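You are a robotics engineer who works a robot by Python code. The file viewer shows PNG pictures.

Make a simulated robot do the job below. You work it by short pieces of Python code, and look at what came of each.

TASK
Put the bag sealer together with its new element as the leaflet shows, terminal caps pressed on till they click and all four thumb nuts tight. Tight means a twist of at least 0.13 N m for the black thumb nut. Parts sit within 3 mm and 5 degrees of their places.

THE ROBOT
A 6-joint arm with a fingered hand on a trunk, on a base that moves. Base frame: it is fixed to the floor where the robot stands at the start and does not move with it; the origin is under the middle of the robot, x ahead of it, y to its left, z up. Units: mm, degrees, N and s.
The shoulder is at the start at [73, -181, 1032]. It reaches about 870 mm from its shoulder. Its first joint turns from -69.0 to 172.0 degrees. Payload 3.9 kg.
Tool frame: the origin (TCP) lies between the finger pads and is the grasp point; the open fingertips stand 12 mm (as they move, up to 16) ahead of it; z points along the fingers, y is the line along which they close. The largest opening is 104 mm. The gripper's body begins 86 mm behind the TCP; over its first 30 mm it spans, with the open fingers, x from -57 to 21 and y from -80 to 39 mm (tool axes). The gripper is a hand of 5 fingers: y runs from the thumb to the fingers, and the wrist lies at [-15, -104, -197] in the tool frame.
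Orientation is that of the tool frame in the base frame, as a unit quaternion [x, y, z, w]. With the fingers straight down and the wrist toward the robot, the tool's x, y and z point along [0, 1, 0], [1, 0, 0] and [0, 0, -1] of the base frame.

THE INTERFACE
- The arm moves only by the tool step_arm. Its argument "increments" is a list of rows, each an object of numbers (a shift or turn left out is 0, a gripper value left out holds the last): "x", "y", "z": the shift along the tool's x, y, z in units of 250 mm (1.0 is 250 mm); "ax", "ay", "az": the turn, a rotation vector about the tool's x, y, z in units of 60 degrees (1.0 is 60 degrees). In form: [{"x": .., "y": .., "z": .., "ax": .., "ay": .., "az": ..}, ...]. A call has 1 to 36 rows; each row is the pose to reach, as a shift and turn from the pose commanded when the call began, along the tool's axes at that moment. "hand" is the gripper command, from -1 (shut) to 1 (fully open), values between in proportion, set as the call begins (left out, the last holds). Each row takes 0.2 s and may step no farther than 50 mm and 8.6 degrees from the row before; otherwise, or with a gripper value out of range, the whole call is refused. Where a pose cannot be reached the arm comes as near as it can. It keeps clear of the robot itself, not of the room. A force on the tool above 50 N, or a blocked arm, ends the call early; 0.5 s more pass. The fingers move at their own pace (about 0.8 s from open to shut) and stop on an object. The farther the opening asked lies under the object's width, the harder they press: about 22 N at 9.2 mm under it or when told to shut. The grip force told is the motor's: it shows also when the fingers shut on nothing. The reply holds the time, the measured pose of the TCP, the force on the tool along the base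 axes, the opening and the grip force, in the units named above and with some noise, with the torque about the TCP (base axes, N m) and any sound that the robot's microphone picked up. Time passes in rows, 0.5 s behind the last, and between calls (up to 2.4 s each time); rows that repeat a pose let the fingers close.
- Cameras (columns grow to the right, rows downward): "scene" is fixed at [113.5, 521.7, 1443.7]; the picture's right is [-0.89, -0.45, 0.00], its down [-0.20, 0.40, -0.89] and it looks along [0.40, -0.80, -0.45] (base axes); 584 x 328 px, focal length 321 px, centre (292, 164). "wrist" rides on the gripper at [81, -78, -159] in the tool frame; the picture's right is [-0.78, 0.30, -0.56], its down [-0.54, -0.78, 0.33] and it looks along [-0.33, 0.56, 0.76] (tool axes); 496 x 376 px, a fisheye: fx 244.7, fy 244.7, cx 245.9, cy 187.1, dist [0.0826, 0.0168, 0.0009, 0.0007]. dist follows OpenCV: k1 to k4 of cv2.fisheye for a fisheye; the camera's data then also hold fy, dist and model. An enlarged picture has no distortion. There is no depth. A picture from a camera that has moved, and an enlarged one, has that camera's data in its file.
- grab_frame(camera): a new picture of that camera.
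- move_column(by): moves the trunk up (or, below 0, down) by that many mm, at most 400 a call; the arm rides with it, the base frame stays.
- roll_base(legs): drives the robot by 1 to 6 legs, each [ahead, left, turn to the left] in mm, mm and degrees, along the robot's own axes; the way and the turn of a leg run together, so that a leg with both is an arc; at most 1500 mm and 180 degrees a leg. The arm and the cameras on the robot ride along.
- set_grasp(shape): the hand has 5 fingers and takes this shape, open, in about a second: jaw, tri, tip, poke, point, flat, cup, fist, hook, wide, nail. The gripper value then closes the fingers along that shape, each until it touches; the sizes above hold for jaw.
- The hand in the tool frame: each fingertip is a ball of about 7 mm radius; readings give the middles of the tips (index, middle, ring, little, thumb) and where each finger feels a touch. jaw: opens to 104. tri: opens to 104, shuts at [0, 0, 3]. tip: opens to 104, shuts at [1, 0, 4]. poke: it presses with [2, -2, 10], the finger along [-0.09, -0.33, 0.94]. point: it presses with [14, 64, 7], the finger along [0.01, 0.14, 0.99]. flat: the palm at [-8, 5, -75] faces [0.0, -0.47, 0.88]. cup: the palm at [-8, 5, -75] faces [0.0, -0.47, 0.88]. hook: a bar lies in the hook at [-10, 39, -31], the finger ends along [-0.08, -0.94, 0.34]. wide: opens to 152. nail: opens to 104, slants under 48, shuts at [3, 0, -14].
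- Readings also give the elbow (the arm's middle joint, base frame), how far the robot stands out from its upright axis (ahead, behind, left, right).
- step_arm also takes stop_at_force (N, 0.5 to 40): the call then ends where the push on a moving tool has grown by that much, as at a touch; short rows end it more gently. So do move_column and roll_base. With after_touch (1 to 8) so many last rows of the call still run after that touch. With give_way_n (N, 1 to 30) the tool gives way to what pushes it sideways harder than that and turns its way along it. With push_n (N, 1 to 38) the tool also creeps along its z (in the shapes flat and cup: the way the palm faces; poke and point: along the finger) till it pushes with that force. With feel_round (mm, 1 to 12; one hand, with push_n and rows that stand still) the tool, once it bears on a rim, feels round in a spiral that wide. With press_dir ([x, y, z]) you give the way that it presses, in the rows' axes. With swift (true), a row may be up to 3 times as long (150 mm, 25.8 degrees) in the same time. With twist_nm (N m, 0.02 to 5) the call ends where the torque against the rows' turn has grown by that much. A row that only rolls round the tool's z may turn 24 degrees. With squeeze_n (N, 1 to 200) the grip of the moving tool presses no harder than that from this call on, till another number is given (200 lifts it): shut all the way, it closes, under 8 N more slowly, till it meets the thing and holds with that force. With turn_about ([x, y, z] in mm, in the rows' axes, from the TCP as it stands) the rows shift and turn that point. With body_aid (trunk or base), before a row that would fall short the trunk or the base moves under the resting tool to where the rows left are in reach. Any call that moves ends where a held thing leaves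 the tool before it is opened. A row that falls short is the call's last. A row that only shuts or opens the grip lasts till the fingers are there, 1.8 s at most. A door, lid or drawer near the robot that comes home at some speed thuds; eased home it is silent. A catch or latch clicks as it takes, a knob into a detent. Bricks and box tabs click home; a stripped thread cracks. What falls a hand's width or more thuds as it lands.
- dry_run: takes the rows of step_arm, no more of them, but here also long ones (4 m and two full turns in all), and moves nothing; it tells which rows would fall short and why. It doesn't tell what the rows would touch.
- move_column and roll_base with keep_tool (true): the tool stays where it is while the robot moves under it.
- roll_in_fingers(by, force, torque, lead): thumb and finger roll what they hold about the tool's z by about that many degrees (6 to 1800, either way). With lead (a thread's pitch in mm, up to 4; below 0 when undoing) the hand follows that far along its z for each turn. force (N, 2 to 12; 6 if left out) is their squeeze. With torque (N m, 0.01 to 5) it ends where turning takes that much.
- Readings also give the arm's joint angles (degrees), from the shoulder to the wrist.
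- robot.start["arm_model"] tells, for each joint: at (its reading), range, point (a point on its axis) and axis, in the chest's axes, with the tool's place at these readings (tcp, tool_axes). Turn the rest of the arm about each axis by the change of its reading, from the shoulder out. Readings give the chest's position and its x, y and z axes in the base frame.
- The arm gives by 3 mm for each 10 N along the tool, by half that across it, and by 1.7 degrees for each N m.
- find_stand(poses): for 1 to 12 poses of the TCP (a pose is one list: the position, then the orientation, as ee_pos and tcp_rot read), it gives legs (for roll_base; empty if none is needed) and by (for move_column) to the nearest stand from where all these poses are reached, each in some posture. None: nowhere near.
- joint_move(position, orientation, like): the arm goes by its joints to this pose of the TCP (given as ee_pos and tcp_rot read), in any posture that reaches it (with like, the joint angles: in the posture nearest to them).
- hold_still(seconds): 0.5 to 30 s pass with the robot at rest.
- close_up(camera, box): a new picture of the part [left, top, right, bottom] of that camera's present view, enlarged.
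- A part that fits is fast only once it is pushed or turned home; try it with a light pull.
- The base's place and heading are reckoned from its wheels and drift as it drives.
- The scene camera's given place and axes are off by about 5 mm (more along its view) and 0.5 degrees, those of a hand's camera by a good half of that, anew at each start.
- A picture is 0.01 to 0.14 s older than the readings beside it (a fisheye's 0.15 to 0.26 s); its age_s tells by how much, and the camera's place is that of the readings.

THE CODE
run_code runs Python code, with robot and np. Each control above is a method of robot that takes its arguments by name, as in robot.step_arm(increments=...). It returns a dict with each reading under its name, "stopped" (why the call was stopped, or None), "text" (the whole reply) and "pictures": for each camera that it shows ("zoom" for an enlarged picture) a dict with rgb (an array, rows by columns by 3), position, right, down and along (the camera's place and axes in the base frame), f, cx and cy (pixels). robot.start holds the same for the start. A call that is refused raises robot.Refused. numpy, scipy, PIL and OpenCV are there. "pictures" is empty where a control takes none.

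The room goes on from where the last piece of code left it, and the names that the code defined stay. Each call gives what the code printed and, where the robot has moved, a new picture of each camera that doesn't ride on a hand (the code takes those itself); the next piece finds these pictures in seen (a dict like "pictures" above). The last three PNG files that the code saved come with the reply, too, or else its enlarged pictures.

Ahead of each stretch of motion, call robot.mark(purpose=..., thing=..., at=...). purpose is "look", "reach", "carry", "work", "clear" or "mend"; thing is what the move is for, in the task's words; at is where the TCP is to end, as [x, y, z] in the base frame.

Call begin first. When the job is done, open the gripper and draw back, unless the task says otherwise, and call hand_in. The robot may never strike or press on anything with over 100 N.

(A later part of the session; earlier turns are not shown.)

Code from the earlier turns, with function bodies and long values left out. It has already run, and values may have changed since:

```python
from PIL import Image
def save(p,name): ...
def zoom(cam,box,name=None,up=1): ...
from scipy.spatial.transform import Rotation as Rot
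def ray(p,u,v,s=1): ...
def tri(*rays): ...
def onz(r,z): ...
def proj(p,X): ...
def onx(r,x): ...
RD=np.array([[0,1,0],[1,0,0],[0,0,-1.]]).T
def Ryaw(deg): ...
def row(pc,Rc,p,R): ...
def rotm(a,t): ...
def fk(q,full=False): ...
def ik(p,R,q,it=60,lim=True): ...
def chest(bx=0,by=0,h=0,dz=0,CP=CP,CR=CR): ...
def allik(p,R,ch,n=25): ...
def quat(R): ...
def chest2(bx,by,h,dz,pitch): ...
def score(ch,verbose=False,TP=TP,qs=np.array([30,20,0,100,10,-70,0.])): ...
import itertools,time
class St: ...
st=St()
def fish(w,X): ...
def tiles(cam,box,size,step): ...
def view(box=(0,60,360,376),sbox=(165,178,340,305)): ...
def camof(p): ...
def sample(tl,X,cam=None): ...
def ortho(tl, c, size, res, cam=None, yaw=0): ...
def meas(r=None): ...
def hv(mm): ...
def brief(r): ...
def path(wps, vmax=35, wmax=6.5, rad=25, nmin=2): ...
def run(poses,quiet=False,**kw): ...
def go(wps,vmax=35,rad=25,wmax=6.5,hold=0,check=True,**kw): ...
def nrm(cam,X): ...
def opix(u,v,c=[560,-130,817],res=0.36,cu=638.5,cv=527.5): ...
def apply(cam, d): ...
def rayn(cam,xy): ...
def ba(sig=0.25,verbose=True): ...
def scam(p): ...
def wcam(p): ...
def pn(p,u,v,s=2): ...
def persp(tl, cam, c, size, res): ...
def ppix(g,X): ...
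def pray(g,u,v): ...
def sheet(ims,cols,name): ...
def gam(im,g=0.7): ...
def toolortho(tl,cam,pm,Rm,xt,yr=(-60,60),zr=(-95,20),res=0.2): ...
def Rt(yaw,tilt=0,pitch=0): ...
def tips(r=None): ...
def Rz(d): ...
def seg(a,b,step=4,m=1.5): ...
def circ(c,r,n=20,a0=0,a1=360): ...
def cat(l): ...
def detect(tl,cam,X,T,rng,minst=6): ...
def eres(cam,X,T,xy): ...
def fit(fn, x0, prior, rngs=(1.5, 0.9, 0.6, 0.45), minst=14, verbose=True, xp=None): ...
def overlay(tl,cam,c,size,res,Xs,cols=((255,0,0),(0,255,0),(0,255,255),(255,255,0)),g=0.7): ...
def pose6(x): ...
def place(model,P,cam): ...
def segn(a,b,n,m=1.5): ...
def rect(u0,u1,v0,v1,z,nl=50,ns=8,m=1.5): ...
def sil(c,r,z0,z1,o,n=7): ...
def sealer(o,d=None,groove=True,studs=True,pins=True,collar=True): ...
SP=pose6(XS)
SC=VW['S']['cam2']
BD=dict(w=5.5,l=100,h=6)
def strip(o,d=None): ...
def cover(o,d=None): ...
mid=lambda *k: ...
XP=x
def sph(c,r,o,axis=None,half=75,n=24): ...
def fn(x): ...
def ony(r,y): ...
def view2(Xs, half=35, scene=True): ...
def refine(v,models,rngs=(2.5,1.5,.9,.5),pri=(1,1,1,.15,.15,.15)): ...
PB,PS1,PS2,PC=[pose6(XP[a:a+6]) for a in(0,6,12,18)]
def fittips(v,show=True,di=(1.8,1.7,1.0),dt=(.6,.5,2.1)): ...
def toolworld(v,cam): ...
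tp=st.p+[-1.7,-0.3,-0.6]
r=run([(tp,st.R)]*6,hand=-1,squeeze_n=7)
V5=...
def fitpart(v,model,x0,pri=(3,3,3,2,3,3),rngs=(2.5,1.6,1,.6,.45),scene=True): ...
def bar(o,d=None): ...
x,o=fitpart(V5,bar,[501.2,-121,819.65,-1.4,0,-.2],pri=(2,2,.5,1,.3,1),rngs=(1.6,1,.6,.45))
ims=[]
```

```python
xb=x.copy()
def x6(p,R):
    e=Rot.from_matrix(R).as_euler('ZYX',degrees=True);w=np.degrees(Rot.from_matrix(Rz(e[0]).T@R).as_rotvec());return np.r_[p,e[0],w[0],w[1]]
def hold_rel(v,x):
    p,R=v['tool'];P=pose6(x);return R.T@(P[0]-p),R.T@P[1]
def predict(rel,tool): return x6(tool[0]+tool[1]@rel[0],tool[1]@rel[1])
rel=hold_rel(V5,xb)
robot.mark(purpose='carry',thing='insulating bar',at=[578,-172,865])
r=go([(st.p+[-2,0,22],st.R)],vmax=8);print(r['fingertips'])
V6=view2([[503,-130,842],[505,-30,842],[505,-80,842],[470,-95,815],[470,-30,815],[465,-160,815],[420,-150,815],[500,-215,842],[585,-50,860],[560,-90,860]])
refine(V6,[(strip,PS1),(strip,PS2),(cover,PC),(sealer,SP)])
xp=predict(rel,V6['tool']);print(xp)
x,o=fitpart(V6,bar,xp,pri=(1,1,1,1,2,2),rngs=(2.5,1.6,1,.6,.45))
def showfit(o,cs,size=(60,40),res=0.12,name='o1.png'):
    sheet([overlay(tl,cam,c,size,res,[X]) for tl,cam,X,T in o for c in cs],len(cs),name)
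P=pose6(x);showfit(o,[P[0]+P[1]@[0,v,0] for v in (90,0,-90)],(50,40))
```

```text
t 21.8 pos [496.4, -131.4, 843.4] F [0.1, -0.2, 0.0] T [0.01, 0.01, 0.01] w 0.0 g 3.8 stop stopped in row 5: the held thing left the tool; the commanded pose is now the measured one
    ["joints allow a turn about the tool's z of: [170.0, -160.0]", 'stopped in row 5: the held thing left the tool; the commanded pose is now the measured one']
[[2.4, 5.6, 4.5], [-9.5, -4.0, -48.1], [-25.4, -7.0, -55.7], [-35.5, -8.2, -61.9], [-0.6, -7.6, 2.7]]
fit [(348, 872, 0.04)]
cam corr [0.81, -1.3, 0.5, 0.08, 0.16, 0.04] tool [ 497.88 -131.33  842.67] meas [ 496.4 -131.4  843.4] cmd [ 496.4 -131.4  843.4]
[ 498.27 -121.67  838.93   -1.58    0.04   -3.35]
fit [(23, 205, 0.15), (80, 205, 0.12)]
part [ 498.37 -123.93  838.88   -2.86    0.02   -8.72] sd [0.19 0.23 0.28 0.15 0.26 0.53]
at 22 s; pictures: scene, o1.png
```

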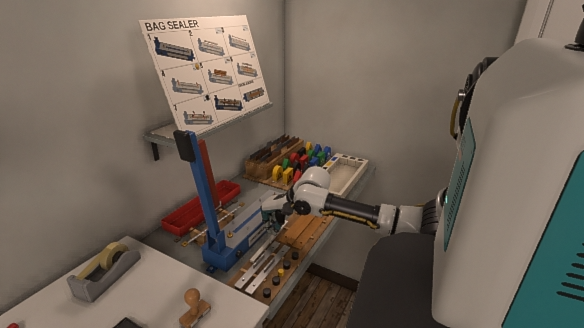

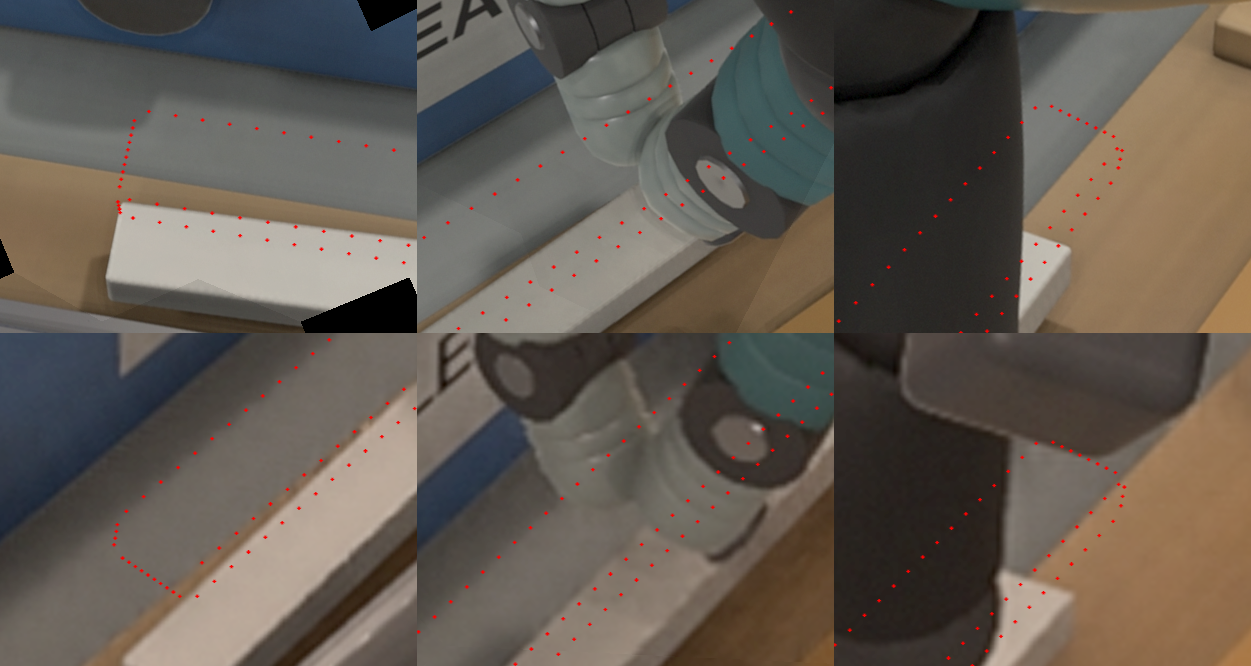

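```python
def bar(o,d=None,inner=False):
    d=d or BD;w,l,h=d['w'],d['l'],d['h']
    L=[segn([w,-l,0],[w,l,0],60),segn([-w,-l,-h],[-w,l,-h],60),segn([-w,-l,0],[w,-l,0],8),segn([-w,l,-h if o[1]>l else 0],[w,l,-h if o[1]>l else 0],10)]
    if inner:L+=[segn([-w+.15,-l,-.15],[-w+.15,l,-.15],60)]
    L+=[segn([-w,l,0],[-w,l,-h],4,1.2)] if o[1]<l else [segn([w,l,0],[w,l,-h],4,1.2)]
    L+=[segn([-w,-l,0],[-w,-l,-h],3,1.5)]
    return cat(L)
V6=view2([[500,-130,820],[503,-25,820],[503,-80,820],[470,-95,815],[470,-30,815],[465,-160,815],[420,-150,815],[497,-215,820],[585,-50,860],[560,-90,860]])
refine(V6,[(strip,PS1),(strip,PS2),(cover,PC),(sealer,SP)])
x,o=fitpart(V6,lambda o:bar(o,inner=True),[500.5,-121,819.65,-1.5,0,-.2],pri=(2,2,.1,1,.05,.1),rngs=(2,1.4,1,.6,.45))
x,o=fitpart(V6,bar,x,pri=(2,2,.3,1,.1,.3),rngs=(.8,.5));xb=x.copy()
P=pose6(x);showfit(o,[P[0]+P[1]@[0,v,0] for v in (90,0,-90)],(50,40))
```

```text
fit [(357, 872, 0.04)]
cam corr [0.74, -1.29, 0.49, 0.08, 0.19, 0.03] tool [ 497.88 -131.33  842.68] meas [ 496.4 -131.4  843.4] cmd [ 496.4 -131.4  843.4]
fit [(136, 205, 0.04), (179, 205, 0.04)]
part [ 500.33 -121.67  819.64   -0.59   -0.02   -0.23] sd [0.03 0.03 0.04 0.02 0.02 0.06]
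fit [(98, 145, 0.05), (120, 145, 0.04)]
part [ 500.36 -121.68  819.61   -0.59   -0.03   -0.24] sd [0.03 0.04 0.05 0.02 0.02 0.17]
at 22 s; pictures: o1.png
```

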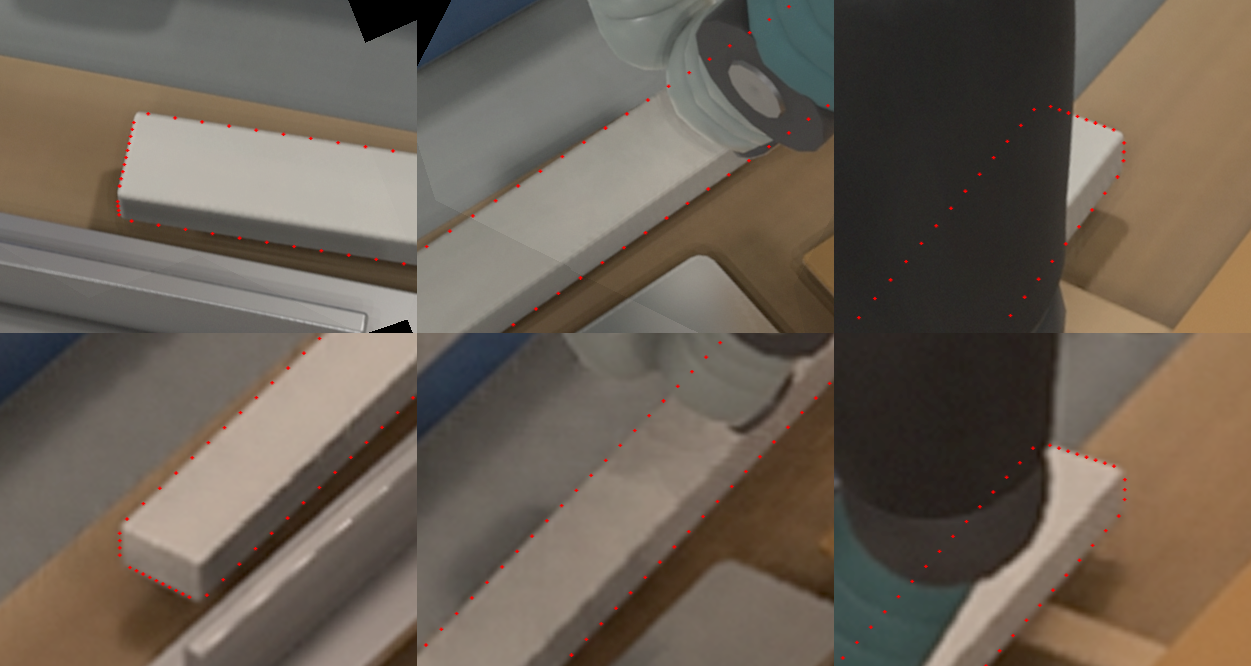

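```python
def cmd_for(v,p,R):
    tp,tR=v['tool'];cp,cR=v['cmd'];return cp+(np.array(p,float)-tp),R@tR.T@cR
robot.mark(purpose='mend',thing='insulating bar',at=[499,-131,820])
p_,R_=cmd_for(V6,[499.7,-131,820.3],Rt(-4,7))
r=go([(p_+[0,0,11],R_),(p_,R_)],hand=hv(14),vmax=4,stop_at_force=5);print(r['fingertips'])
PTS=[[500,-130,820],[503,-25,820],[503,-80,820],[470,-95,815],[470,-30,815],[465,-160,815],[420,-150,815],[497,-215,820],[585,-50,860],[560,-90,860]]
V7=view2(PTS);refine(V7,[(strip,PS1),(strip,PS2),(sealer,SP)])
a,b=fittips(V7,di=(1.2,1.5,-1.1),dt=(.5,1.2,0))
x,o=fitpart(V7,lambda o:bar(o,inner=True),xb,pri=(2,2,.1,1,.05,.1),rngs=(2,1.4,1,.6,.45))
sheet([gam(persp(V7['wt'],V7['cam2'],[502,-128,822],(60,60),0.1)[0]),gam(persp(V7['st'],SC,[502,-128,822],(60,60),0.1)[0])],2,'o1.png')
```

```text
t 23.9 pos [500.3, -129.9, 819.5] F [1.0, 0.1, 2.0] T [-0.01, -0.01, 0.03] w 14.4 g 0.1 stop None
    ['touch: [-, -, -, -, [4.5, -17.6, 11.2]]', "joints allow a turn about the tool's z of: [170.0, -140.0]"]
[[1.0, 13.7, 3.3], [-9.0, -3.7, -47.3], [-24.9, -6.6, -55.2], [-35.5, -8.2, -61.9], [-0.5, -14.2, 2.7]]
fit [(213, 612, 0.05)]
cam corr [0.25, -1.18, -0.2, -0.0, 0.04, 0.02] tool [ 501.07 -130.4   820.08] meas [ 500.3 -129.9  819.5] cmd [ 498.22 -131.07  821.02]
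tip [ 516.04 -130.43  818.15] pred [ 516.54 -129.27  819.76]
tip [ 488.13 -129.51  816.5 ] pred [ 488.53 -129.52  815.81]
fit [(133, 205, 0.07), (132, 205, 0.07)]
part [ 501.37 -121.8   819.6    -0.54   -0.01   -0.25] sd [0.03 0.03 0.04 0.02 0.03 0.06]
at 24 s; pictures: scene, o2.png, o1.png
```

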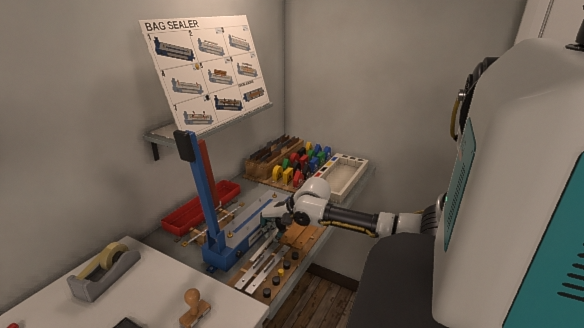

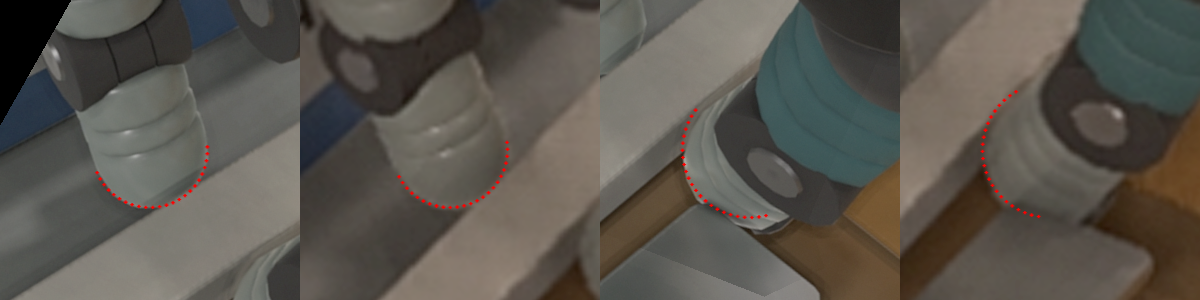

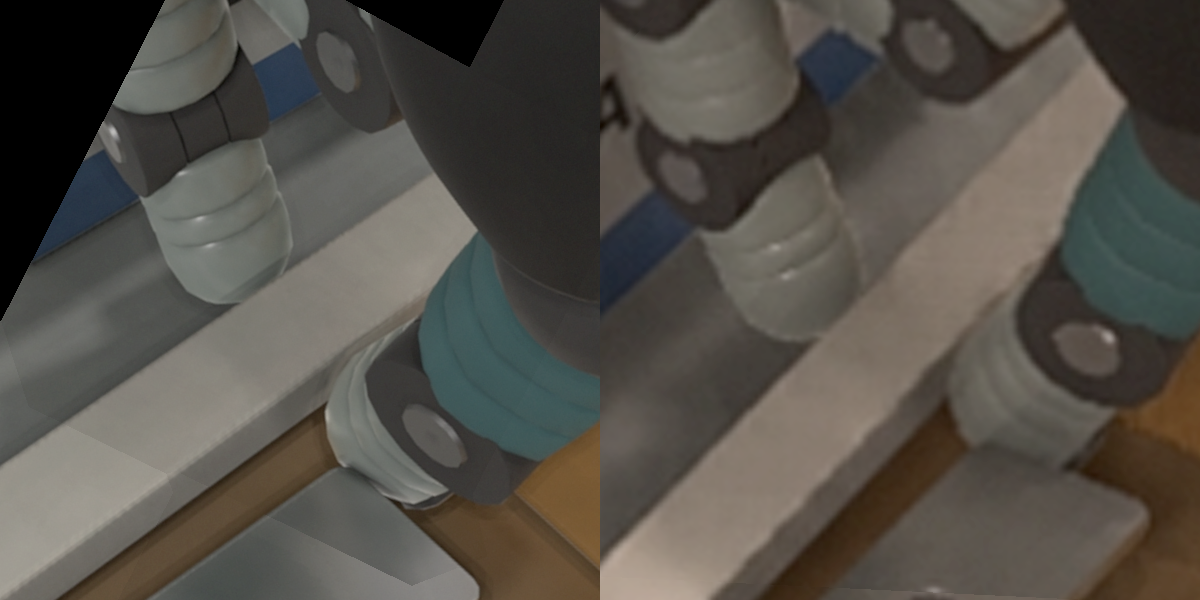

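```python
r=run([(st.p+[0.3,0,0.3],st.R)]*4,hand=-1,squeeze_n=7);print(r['fingertips'])
```

```text
t 25.7 pos [498.5, -130.5, 820.5] F [-0.7, -0.5, 1.0] T [0.02, 0.0, 0.0] w 9.3 g 6.5 stop None
    ['mean force: [0.4, 0.12, 0.28]', 'touch: [[1.3, 6.0, 2.7], -, -, -, [1.4, -6.2, 4.1]]', "joints allow a turn about the tool's z of: [170.0, -140.0]"]
[[1.3, 10.1, 3.7], [-9.4, -3.0, -57.2], [-24.6, -5.9, -64.5], [-36.2, -6.8, -70.3], [0.1, -11.4, 2.8]]
at 26 s; pictures: scene
```

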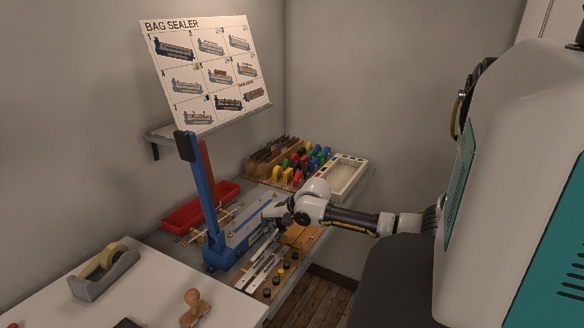

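```python
V8=view2(PTS);refine(V8,[(strip,PS1),(strip,PS2),(sealer,SP)])
x,o=fitpart(V8,lambda o:bar(o,inner=True),x,pri=(2,2,.3,1,.1,1),rngs=(2,1.4,1,.6,.45))
rel=hold_rel(V8,x)
robot.mark(purpose='carry',thing='insulating bar',at=[578,-172,865])
r=go([(st.p+[-0.5,0,25],st.R)],vmax=8);print(r['fingertips'])
V9=view2([[500,-130,845],[503,-25,845],[503,-80,845],[470,-95,815],[470,-30,815],[497,-215,845],[585,-50,860],[560,-90,860]])
refine(V9,[(strip,PS1),(strip,PS2),(sealer,SP)])
xp=predict(rel,V9['tool']);print(xp)
x,o=fitpart(V9,lambda o:bar(o,inner=True),xp,pri=(.5,.5,.5,1,2,2),rngs=(2.5,1.6,1,.6,.45))
P=pose6(x);showfit(o,[P[0]+P[1]@[0,v,0] for v in (90,0,-90)],(50,40))
```

```text
fit [(214, 612, 0.06)]
cam corr [-0.31, -1.94, 1.55, 0.05, -0.0, -0.07] tool [ 499.61 -131.24  819.74] meas [ 498.5 -130.5  820.5] cmd [ 498.52 -131.07  821.32]
fit [(129, 205, 0.07), (124, 205, 0.06)]
part [ 500.51 -121.99  819.73   -0.14   -0.01   -2.34] sd [0.05 0.04 0.07 0.03 0.04 0.28]
t 27.4 pos [498.7, -130.2, 845.6] F [-0.2, 0.0, 0.7] T [0.0, 0.02, 0.01] w 9.2 g 6.7 stop None
    ['touch: [[1.6, 5.9, 2.8], -, -, -, [0.5, -6.0, 3.7]]', "joints allow a turn about the tool's z of: [170.0, -160.0]"]
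[[2.4, 10.2, 3.9], [-9.5, -2.4, -58.8], [-25.4, -4.8, -65.6], [-36.5, -5.0, -71.1], [0.9, -12.6, 3.5]]
fit [(224, 612, 0.03)]
cam corr [-0.68, -1.12, 0.75, 0.0, 0.02, -0.01] tool [ 499.42 -130.29  845.73] meas [ 498.7 -130.2  845.6] cmd [ 498.02 -131.07  846.32]
[ 500.33 -121.05  845.72   -0.17   -0.     -2.28]
fit [(122, 205, 0.09), (126, 205, 0.07)]
part [ 500.12 -121.62  845.55    2.13    0.91   -3.73] sd [0.05 0.04 0.07 0.04 0.04 0.33]
at 27 s; pictures: scene, o1.png
```

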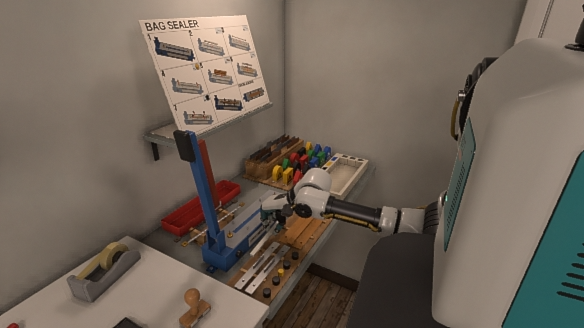

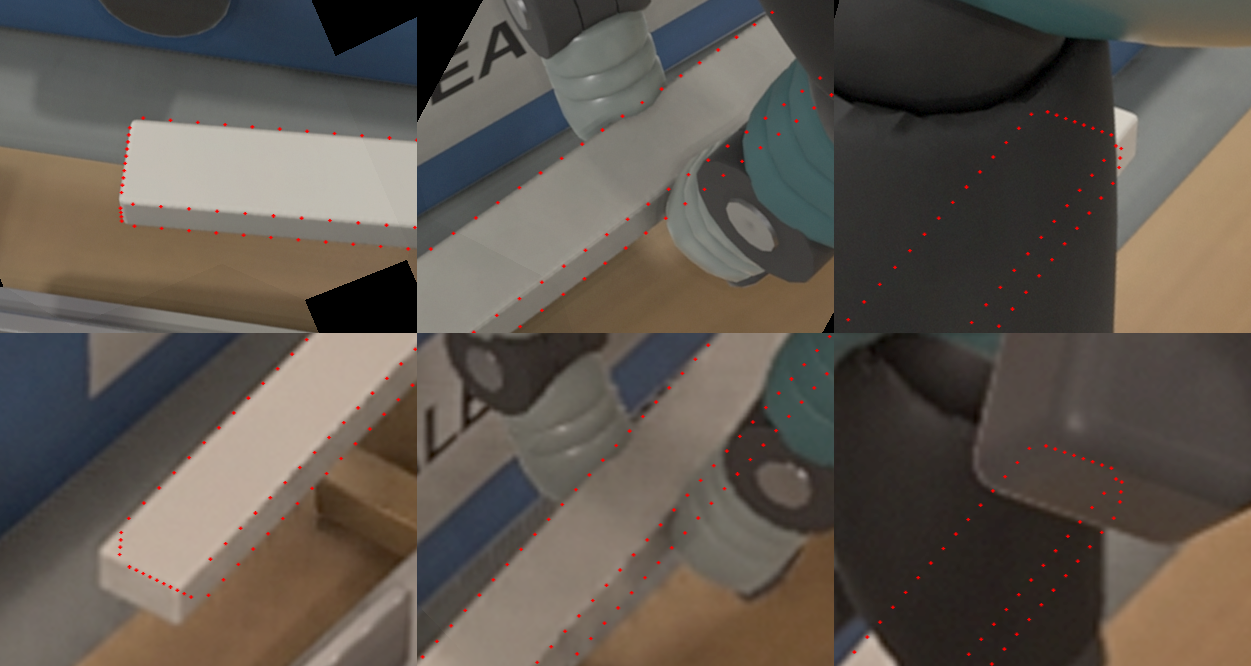

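```python
def quality(o,rg=.5):
    n=0
    for tl,cam,X,T in o:
        ok,xy,stg=detect(tl,cam,X,T,rg,14);e=np.abs(eres(cam,X[ok],T[ok],xy[ok]));n+=np.exp(-.5*(e/.18)**2).sum()
    return n
def multifit(v,model,xp,piv,dy=(-2,0,2),dp=(-3,-1.5,0,1.5,3),pri=(.5,.5,.5,1.5,2,2),top=3):
    fn=lambda x:[(tl,cam,*place(model,pose6(x),cam)) for tl,cam in [(v['wt'],v['cam2'])]+([(v['st'],SC)] if v['st'] else [])]
    res=[];P=pose6(xp);loc=P[1].T@(piv-P[0])
    for a in dy:
        for b in dp:
            x=xp.copy();x[3]+=a;x[4]+=b;x[:3]=piv-pose6(x)[1]@loc
            x=fit(fn,x,pri,rngs=(2,1.2,.6),verbose=False);res.append((quality(fn(x)),x))
    res.sort(key=lambda t:-t[0])
    for q,x in res[:top]:print(round(q),x)
    x=fit(fn,res[0][1],np.array(pri)*2,rngs=(.7,.45));print('part',x,'sd',fit.sd);return x,fn(x)
t=time.time()
x,o=multifit(V9,lambda o:bar(o,inner=True),xp,V9['tool'][0]-[0,0,3]);print(time.time()-t)
P=pose6(x);showfit(o,[P[0]+P[1]@[0,v,0] for v in (90,0,-90)],(50,40))
```

```text
217 [ 500.27 -120.93  845.26    0.67   -1.74   -3.9 ]
217 [ 500.26 -120.93  845.27    0.67   -1.74   -3.93]
216 [ 500.29 -120.93  845.22    0.68   -1.72   -3.91]
fit [(129, 205, 0.05), (127, 205, 0.1)]
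part [ 500.27 -120.93  845.22    0.69   -1.72   -4.24] sd [0.04 0.03 0.07 0.03 0.04 0.34]
12.097753047943115
at 27 s; pictures: o1.png
```

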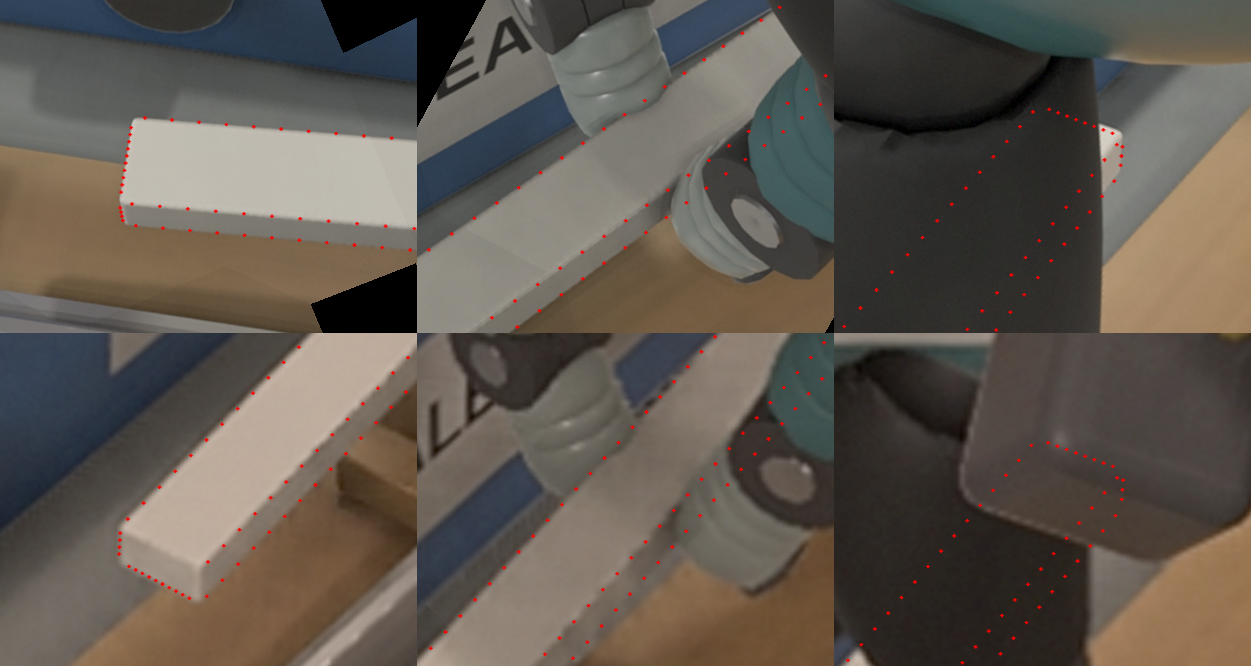

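```python
def Sw(u,v,z): return SP[0]+SP[1]@np.array([u,v,z],float)
def toS(X): return (np.array(X)-SP[0])@SP[1]
def tool_for(rel,P):
    R=P[1]@rel[1].T;return P[0]-R@rel[0],R
def barpose(th,dz,du=0,dv=0):
    R=SP[1]@Rot.from_euler('x',-th,degrees=True).as_matrix();return Sw(du,100.05+dv,-1.4+dz)-R@[0,100,-6],R
rel=hold_rel(V9,x)
for th in (3,3.5,4,4.5):
    p,R=tool_for(rel,barpose(th,0));print(th,toS(p+R@[4.5,-15,12]),toS(p+R@[2,11.5,10]))
tp,tR=tool_for(rel,barpose(4,6));p_,R_=cmd_for(V9,tp,tR);print(p_,x6(p_,R_@RD.T))
r=go([([st.p[0]+3,st.p[1],895],st.R),([p_[0],p_[1],900],R_),(p_,R_)],vmax=22,rad=18);print(r['fingertips'])
SPTS=[Sw(0,110,5),Sw(0,150,0),Sw(26,70,5),Sw(-26,70,5),Sw(0,60,10),Sw(0,20,12),Sw(0,-10,14),Sw(-35,0,0),Sw(-26,-70,5),Sw(0,-100,15),Sw(0,-55,15)]
VA=view2(SPTS);refine(VA,[(lambda o:sealer(o,groove=False),SP)])
xp=predict(rel,VA['tool']);print(xp)
x,o=multifit(VA,lambda o:bar(o,inner=True),xp,VA['tool'][0]-[0,0,3],dy=(-1,0,1),dp=(-1.5,0,1.5))
P=pose6(x);showfit(o,[P[0]+P[1]@[0,v,0] for v in (95,0,-90)],(50,45))
def ends(x,pts): 
    P=pose6(x);return [toS(P[0]+P[1]@np.array(q,float)) for q in pts]
print(ends(x,[[0,100,-6],[0,-100,-6]]))
```

```text
3 [-14.94  -3.53  -2.24] [11.14 -8.11  1.13]
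3.5 [-14.94  -3.54  -1.34] [11.14 -8.09  2.07]
4 [-14.94  -3.53  -0.44] [11.14 -8.05  3.02]
4.5 [-14.94  -3.52   0.47] [11.14 -8.01  3.96]
[ 577.27 -171.55  874.8 ] [ 577.27 -171.55  874.8    -7.66   -2.37   -3.23]
t 30.5 pos [577.3, -172.0, 875.3] F [-0.3, -0.4, 0.0] T [0.0, -0.02, 0.01] w 9.2 g 6.8 stop None
    ['touch: [[1.0, 5.8, 3.0], -, -, -, [0.7, -6.5, 3.0]]', "joints allow a turn about the tool's z of: [110.0, -80.0]"]
[[2.4, 10.2, 3.9], [-9.5, -2.4, -58.8], [-25.6, -4.5, -65.7], [-36.5, -5.0, -71.1], [0.9, -12.6, 3.5]]
fit [(168, 240, 0.04)]
cam corr [-0.63, -1.73, -0.42, 0.04, -0.04, 0.01] tool [ 578.49 -170.99  874.98] meas [ 577.3 -172.   875.3] cmd [ 577.27 -171.55  874.8 ]
[ 579.87 -161.72  874.04   -2.66   -4.05   -0.43]
246 [ 579.8  -161.51  874.72   -4.75   -4.1     0.05]
246 [ 579.8  -161.51  874.72   -4.76   -4.1     0.06]
246 [ 579.8  -161.51  874.72   -4.76   -4.1     0.05]
fit [(135, 205, 0.07), (158, 205, 0.06)]
part [ 579.8  -161.5   874.73   -4.76   -4.11    0.05] sd [0.04 0.05 0.05 0.03 0.03 0.23]
[array([ 2.95, 99.98,  5.89]), array([ -3.6, -99.4,  20.2])]
at 31 s; pictures: scene, o1.png
```

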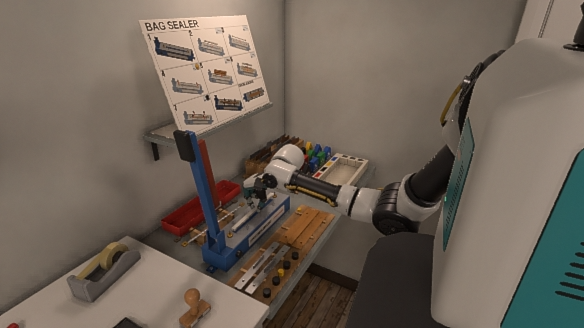

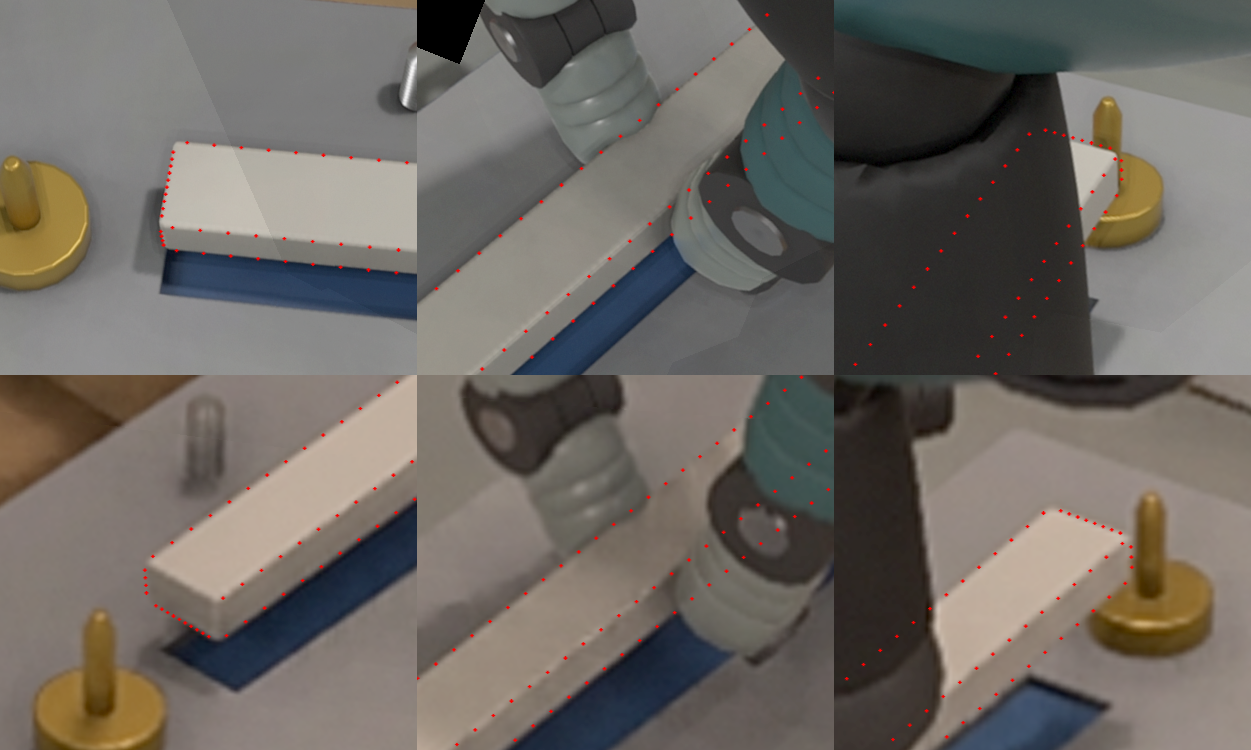

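```python
rel=hold_rel(VA,x)
tp,tR=tool_for(rel,barpose(4.4,3));p_,R_=cmd_for(VA,tp,tR)
r=go([(p_,R_)],vmax=2.5,wmax=0.8,check=False);print(r['fingertips'])
VB=view2(SPTS);refine(VB,[(lambda o:sealer(o,groove=False),SP)])
xp=predict(rel,VB['tool']);print(xp)
x,o=multifit(VB,lambda o:bar(o,inner=True),xp,VB['tool'][0]-[0,0,3],dy=(-1,0,1),dp=(-1,0,1))
P=pose6(x);showfit(o,[P[0]+P[1]@[0,v,0] for v in (95,0,-90)],(50,45))
print(ends(x,[[0,100,-6],[0,-100,-6]]))
```

```text
t 31.6 pos [577.8, -170.1, 871.8] F [-0.3, 0.1, 1.1] T [-0.05, 0.02, 0.0] w 9.2 g 7.2 stop None
    ['touch: [[0.7, 6.2, 3.0], -, -, -, [1.4, -6.1, 3.0]]', "joints allow a turn about the tool's z of: [110.0, -80.0]"]
[[2.4, 10.2, 3.9], [-9.5, -2.4, -58.8], [-25.6, -4.5, -65.7], [-36.5, -5.0, -71.1], [0.9, -12.6, 3.5]]
fit [(171, 240, 0.03)]
cam corr [-0.18, -2.29, -0.92, -0.06, 0.2, 0.3] tool [ 578.3  -171.21  872.84] meas [ 577.8 -170.1  871.8] cmd [ 577.89 -171.52  871.08]
[ 579.38 -161.7   872.53   -3.33   -4.44   -0.16]
245 [ 580.35 -161.23  870.66   -3.77   -5.37   -0.37]
245 [ 580.35 -161.23  870.66   -3.77   -5.37   -0.38]
245 [ 580.34 -161.23  870.67   -3.76   -5.37   -0.5 ]
fit [(133, 205, 0.08), (155, 205, 0.06)]
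part [ 580.35 -161.23  870.65   -3.77   -5.37   -0.39] sd [0.03 0.03 0.05 0.03 0.03 0.28]
[array([  1.83, 100.01,  -0.36]), array([ -1.33, -99.09,  18.32])]
at 32 s; pictures: scene, o1.png
```

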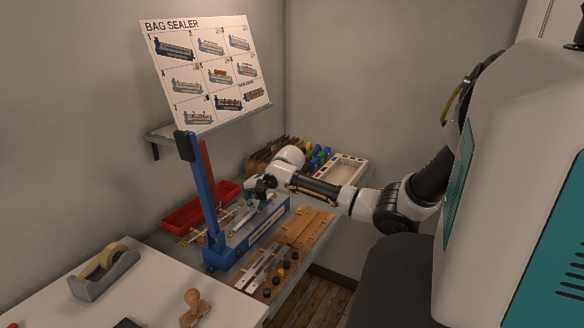

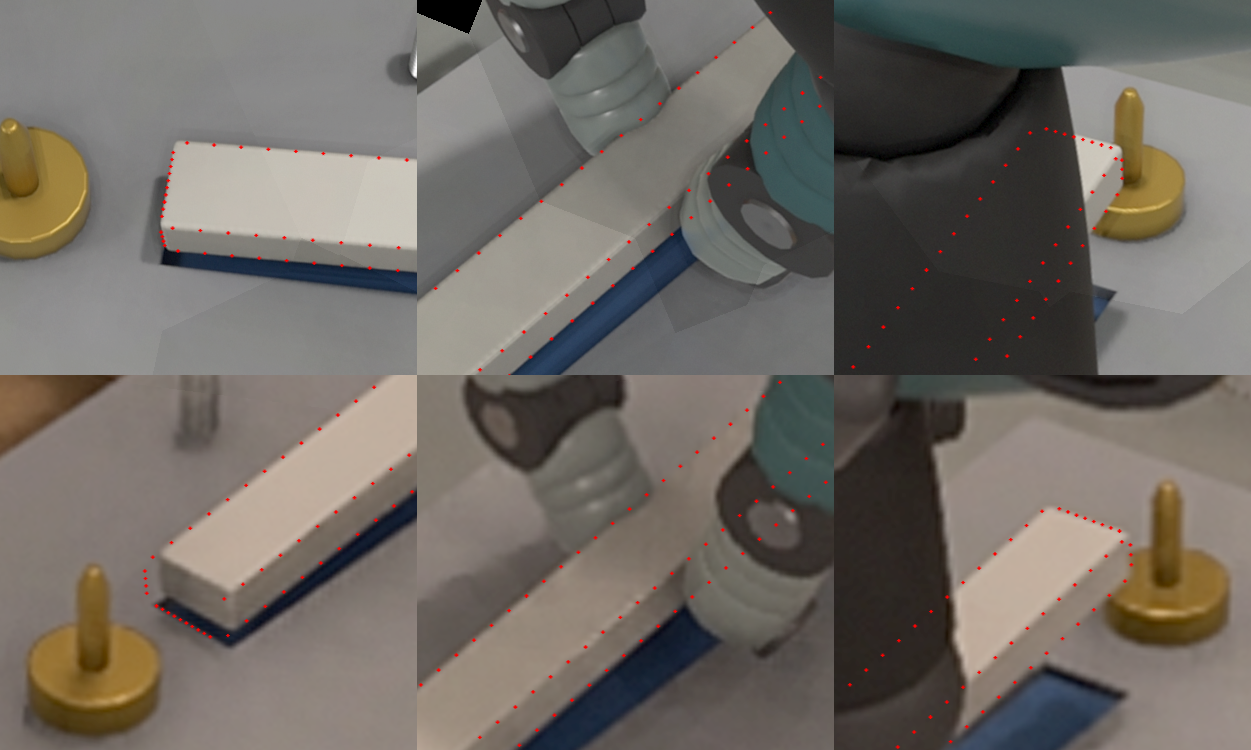

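```python
def bar2(o):
    w,l,h=5.9,100,6;b=.15
    L=[segn([w,-l,0],[w,l,0],30),segn([-w,-l,-h],[-w,l,-h],30),segn([-w+b,-l,-b],[-w+b,l,-b],20),segn([-w,-l,0],[w,-l,0],20),segn([-w,-l,0],[-w,-l,-h],10,1.2)]
    if o[1]>l+20: L+=[segn([-w,l,-h],[w,l,-h],20),segn([-w,l-b,-b],[w,l-b,-b],12),segn([w,l,0],[w,l,-h],14,1.2),segn([-w+b,l-b,0],[-w+b,l-b,-h],6,1.2)]
    else: L+=[segn([-w,l,0],[w,l,0],20),segn([-w,l,0],[-w,l,-h],8,1.2)]
    return cat(L)
x,o=multifit(VB,bar2,xp,VB['tool'][0]-[0,0,3],dy=(-1,0,1),dp=(-1,0,1),top=5)
P=pose6(x);showfit(o,[P[0]+P[1]@[0,v,0] for v in (95,0,-90)],(50,45))
print(ends(x,[[0,100,-6],[0,-100,-6]]))
xa,_=multifit(VA,bar2,predict(rel,VA['tool']),VA['tool'][0]-[0,0,3],dy=(-1,0,1),dp=(-1,0,1))
```

```text
170 [ 579.58 -161.6   871.69   -3.18   -4.54    0.87]
170 [ 579.58 -161.6   871.69   -3.18   -4.54    0.85]
170 [ 579.59 -161.6   871.69   -3.19   -4.54    0.87]
170 [ 579.58 -161.6   871.69   -3.19   -4.54    0.88]
168 [ 579.59 -161.6   871.68   -3.19   -4.55    0.8 ]
fit [(87, 138, 0.1), (139, 162, 0.06)]
part [ 579.55 -161.58  871.71   -3.17   -4.54    1.03] sd [0.03 0.03 0.03 0.02 0.02 0.35]
[array([-0.23, 99.84,  2.14]), array([ -1.12, -99.53,  17.92])]
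196 [ 579.71 -161.49  874.85   -4.71   -4.04    0.31]
196 [ 579.72 -161.49  874.85   -4.71   -4.04    0.3 ]
196 [ 579.72 -161.49  874.85   -4.71   -4.04    0.31]
fit [(101, 138, 0.07), (140, 162, 0.06)]
part [ 579.73 -161.49  874.85   -4.7    -4.04    0.38] sd [0.03 0.04 0.04 0.02 0.02 0.31]
at 32 s; pictures: o1.png
```

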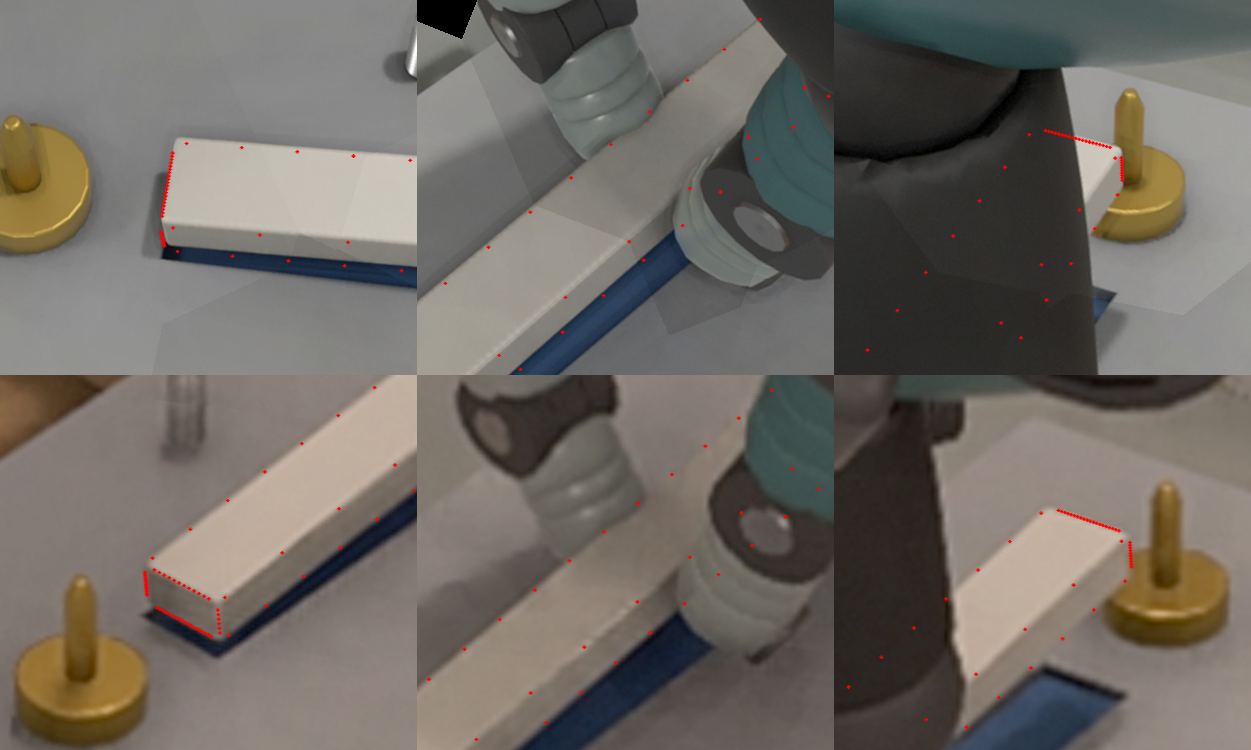

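```python
def rest(s=0.5):
    st.r=robot.hold_still(seconds=s);brief(st.r)
rest()
VB=view2(SPTS);refine(VB,[(lambda o:sealer(o,groove=False),SP)])
xp=predict(rel,VB['tool']);print(xp)
x,o=multifit(VB,bar2,xp,VB['tool'][0]-[0,0,3],dy=(-1,0,1),dp=(-1,0,1))
P=pose6(x);showfit(o,[P[0]+P[1]@[0,v,0] for v in (95,0,-90)],(50,45))
print(ends(x,[[0,100,-6],[0,-100,-6]]))
X,T=place(lambda o:sealer(o,groove=True),SP,VB['cam2'])
Image.fromarray(overlay(VB['wt'],VB['cam2'],Sw(0,80,0),(170,110),0.14,[X])).save('o2.png')
```

```text
t 32.1 pos [578.2, -170.2, 871.7] F [-0.1, 0.8, -0.2] T [0.0, 0.01, -0.02] w 9.2 g 7.1 stop None
    ['mean force: [-0.04, -0.03, -0.34]', 'touch: [[1.3, 5.4, 3.1], -, -, -, [0.6, -5.8, 2.7]]']
fit [(172, 240, 0.03)]
cam corr [-0.57, -1.85, -0.35, 0.01, 0.11, 0.09] tool [ 578.71 -171.31  871.91] meas [ 578.2 -170.2  871.7] cmd [ 577.89 -171.52  871.08]
[ 579.75 -161.79  871.6    -3.14   -4.44   -0.07]
192 [ 580.1  -161.69  871.4    -3.09   -4.43    0.65]
192 [ 580.1  -161.69  871.4    -3.09   -4.43    0.67]
192 [ 580.1  -161.7   871.39   -3.1    -4.44    0.67]
fit [(99, 138, 0.08), (138, 162, 0.09)]
part [ 580.11 -161.7   871.39   -3.1    -4.44    0.89] sd [0.03 0.03 0.03 0.02 0.02 0.4 ]
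[array([ 0.25, 99.78,  2.  ]), array([ -0.43, -99.63,  17.42])]
at 32 s; pictures: scene, o1.png, o2.png
```

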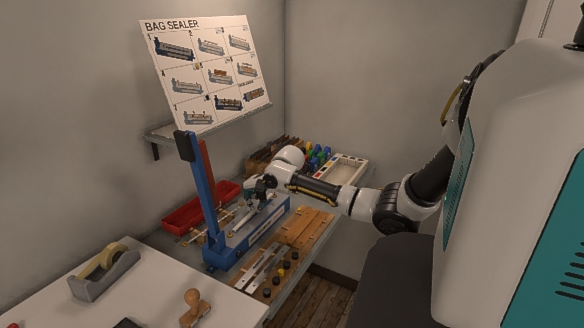

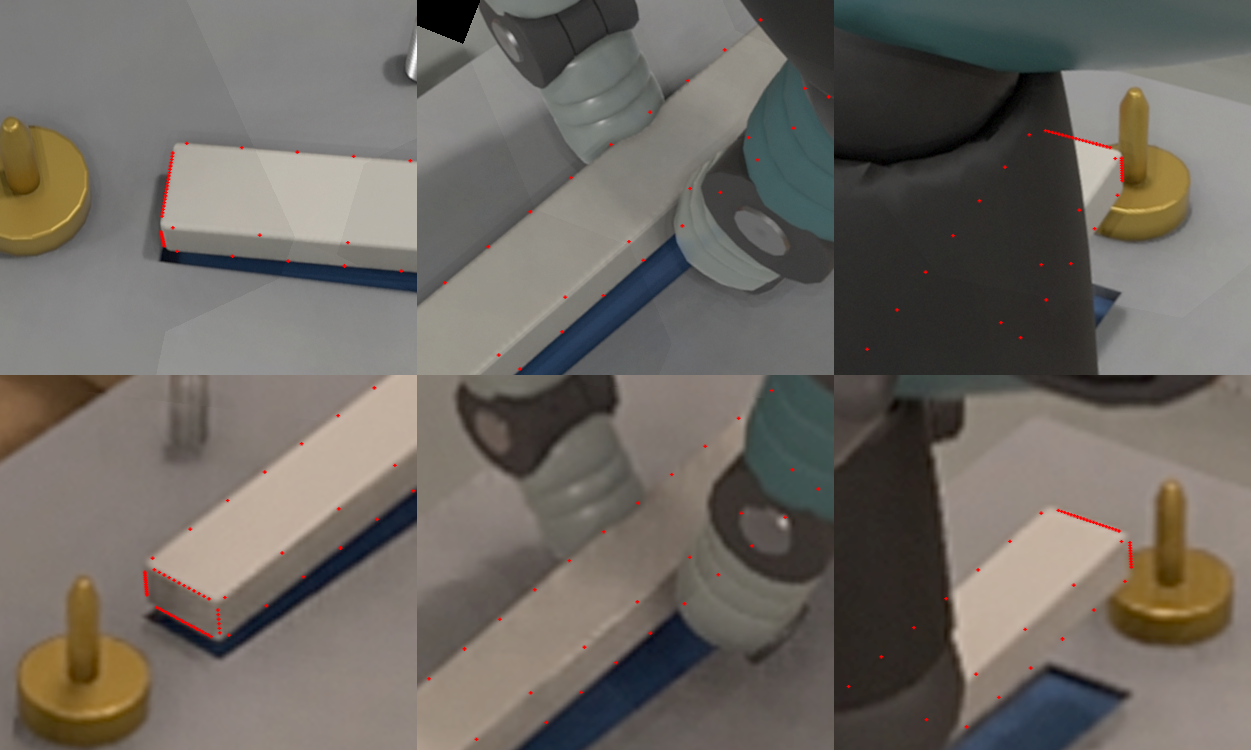

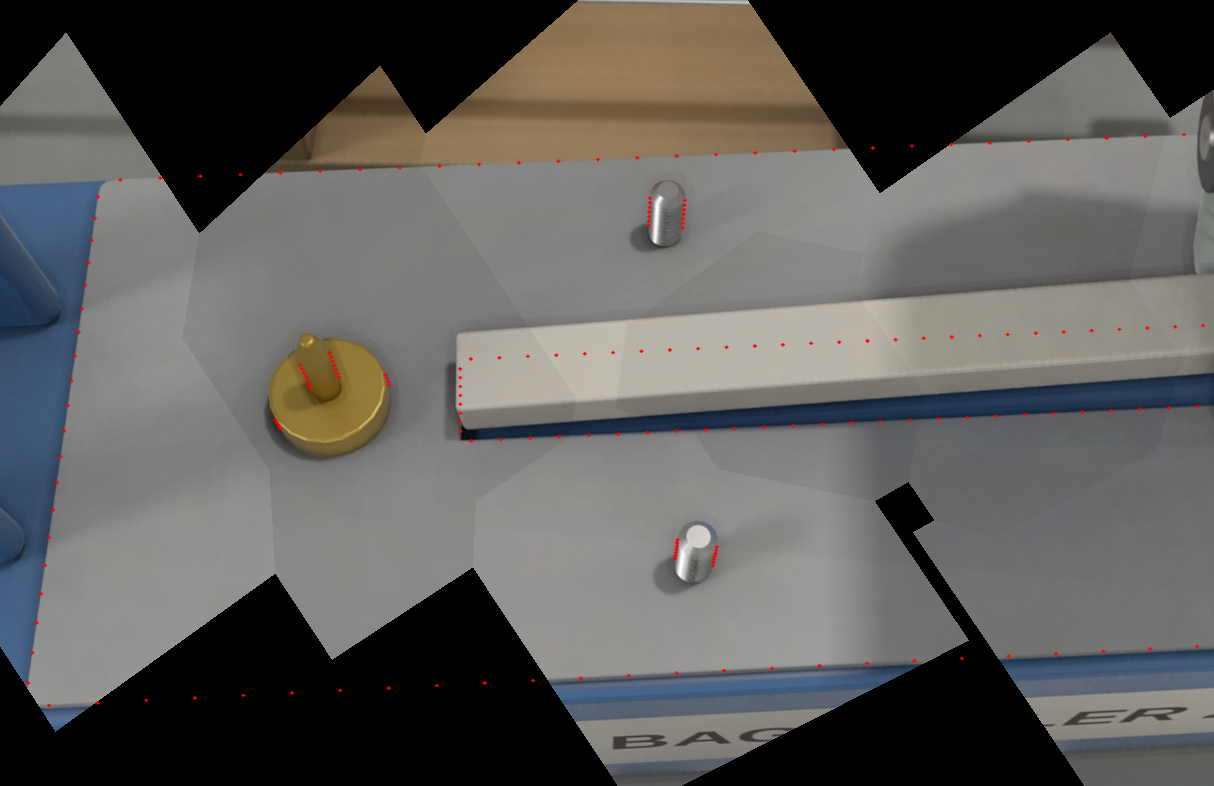

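```python
rel=hold_rel(VB,x)
tp,tR=tool_for(rel,barpose(4.44,-0.1,dv=-0.05));Rl=pose6(x)[1]
tR=Rz(0.18)@VB['tool'][1];tp=Sw(0,100,-1.5)-(tR@rel[0]+tR@rel[1]@[0,100,-6])
p_,R_=cmd_for(VB,tp,tR);print(p_-st.p)
r=go([(p_,R_)],vmax=1.5,wmax=0.8,check=False,hold=2);print(r['fingertips'])
VC=view2(SPTS);refine(VC,[(lambda o:sealer(o,groove=False),SP)])
xp=predict(rel,VC['tool']);print(xp)
x,o=multifit(VC,bar2,xp,VC['tool'][0]-[0,0,3],dy=(-.5,.5),dp=(-.5,.5))
P=pose6(x);showfit(o,[P[0]+P[1]@[0,v,0] for v in (95,0,-90)],(50,45))
print(ends(x,[[0,100,-6],[0,-100,-6]]))
```

```text
[ 0.12  0.2  -3.5 ]
t 33.6 pos [579.1, -171.4, 868.6] F [0.2, 0.1, 0.5] T [0.0, -0.03, 0.03] w 9.3 g 7.4 stop None
    ['mean force: [-0.24, 0.06, -0.08]', 'touch: [[1.2, 6.2, 2.1], -, -, -, [2.1, -7.2, 3.9]]', "joints allow a turn about the tool's z of: [110.0, -70.0]"]
[[0.6, 9.9, 4.1], [-9.5, -2.4, -58.8], [-25.6, -4.5, -65.7], [-36.5, -5.0, -71.1], [0.9, -12.6, 3.5]]
fit [(170, 240, 0.03)]
cam corr [-0.42, -1.38, 0.03, 0.08, 0.01, -0.01] tool [ 578.91 -171.16  868.51] meas [ 579.1 -171.4  868.6] cmd [ 578.01 -171.31  867.57]
[ 580.32 -161.55  867.99   -3.15   -4.45    0.82]
206 [ 580.4  -161.63  868.14   -3.18   -3.27    0.1 ]
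206 [ 580.41 -161.63  868.14   -3.18   -3.27    0.1 ]
206 [ 580.4  -161.63  868.14   -3.18   -3.27    0.07]
fit [(98, 138, 0.06), (141, 162, 0.06)]
part [ 580.4  -161.63  868.15   -3.18   -3.27    0.02] sd [0.03 0.03 0.03 0.02 0.02 0.36]
[array([  0.81, 100.11,   0.76]), array([ -0.28, -99.56,  12.14])]
at 34 s; pictures: scene, o1.png
```

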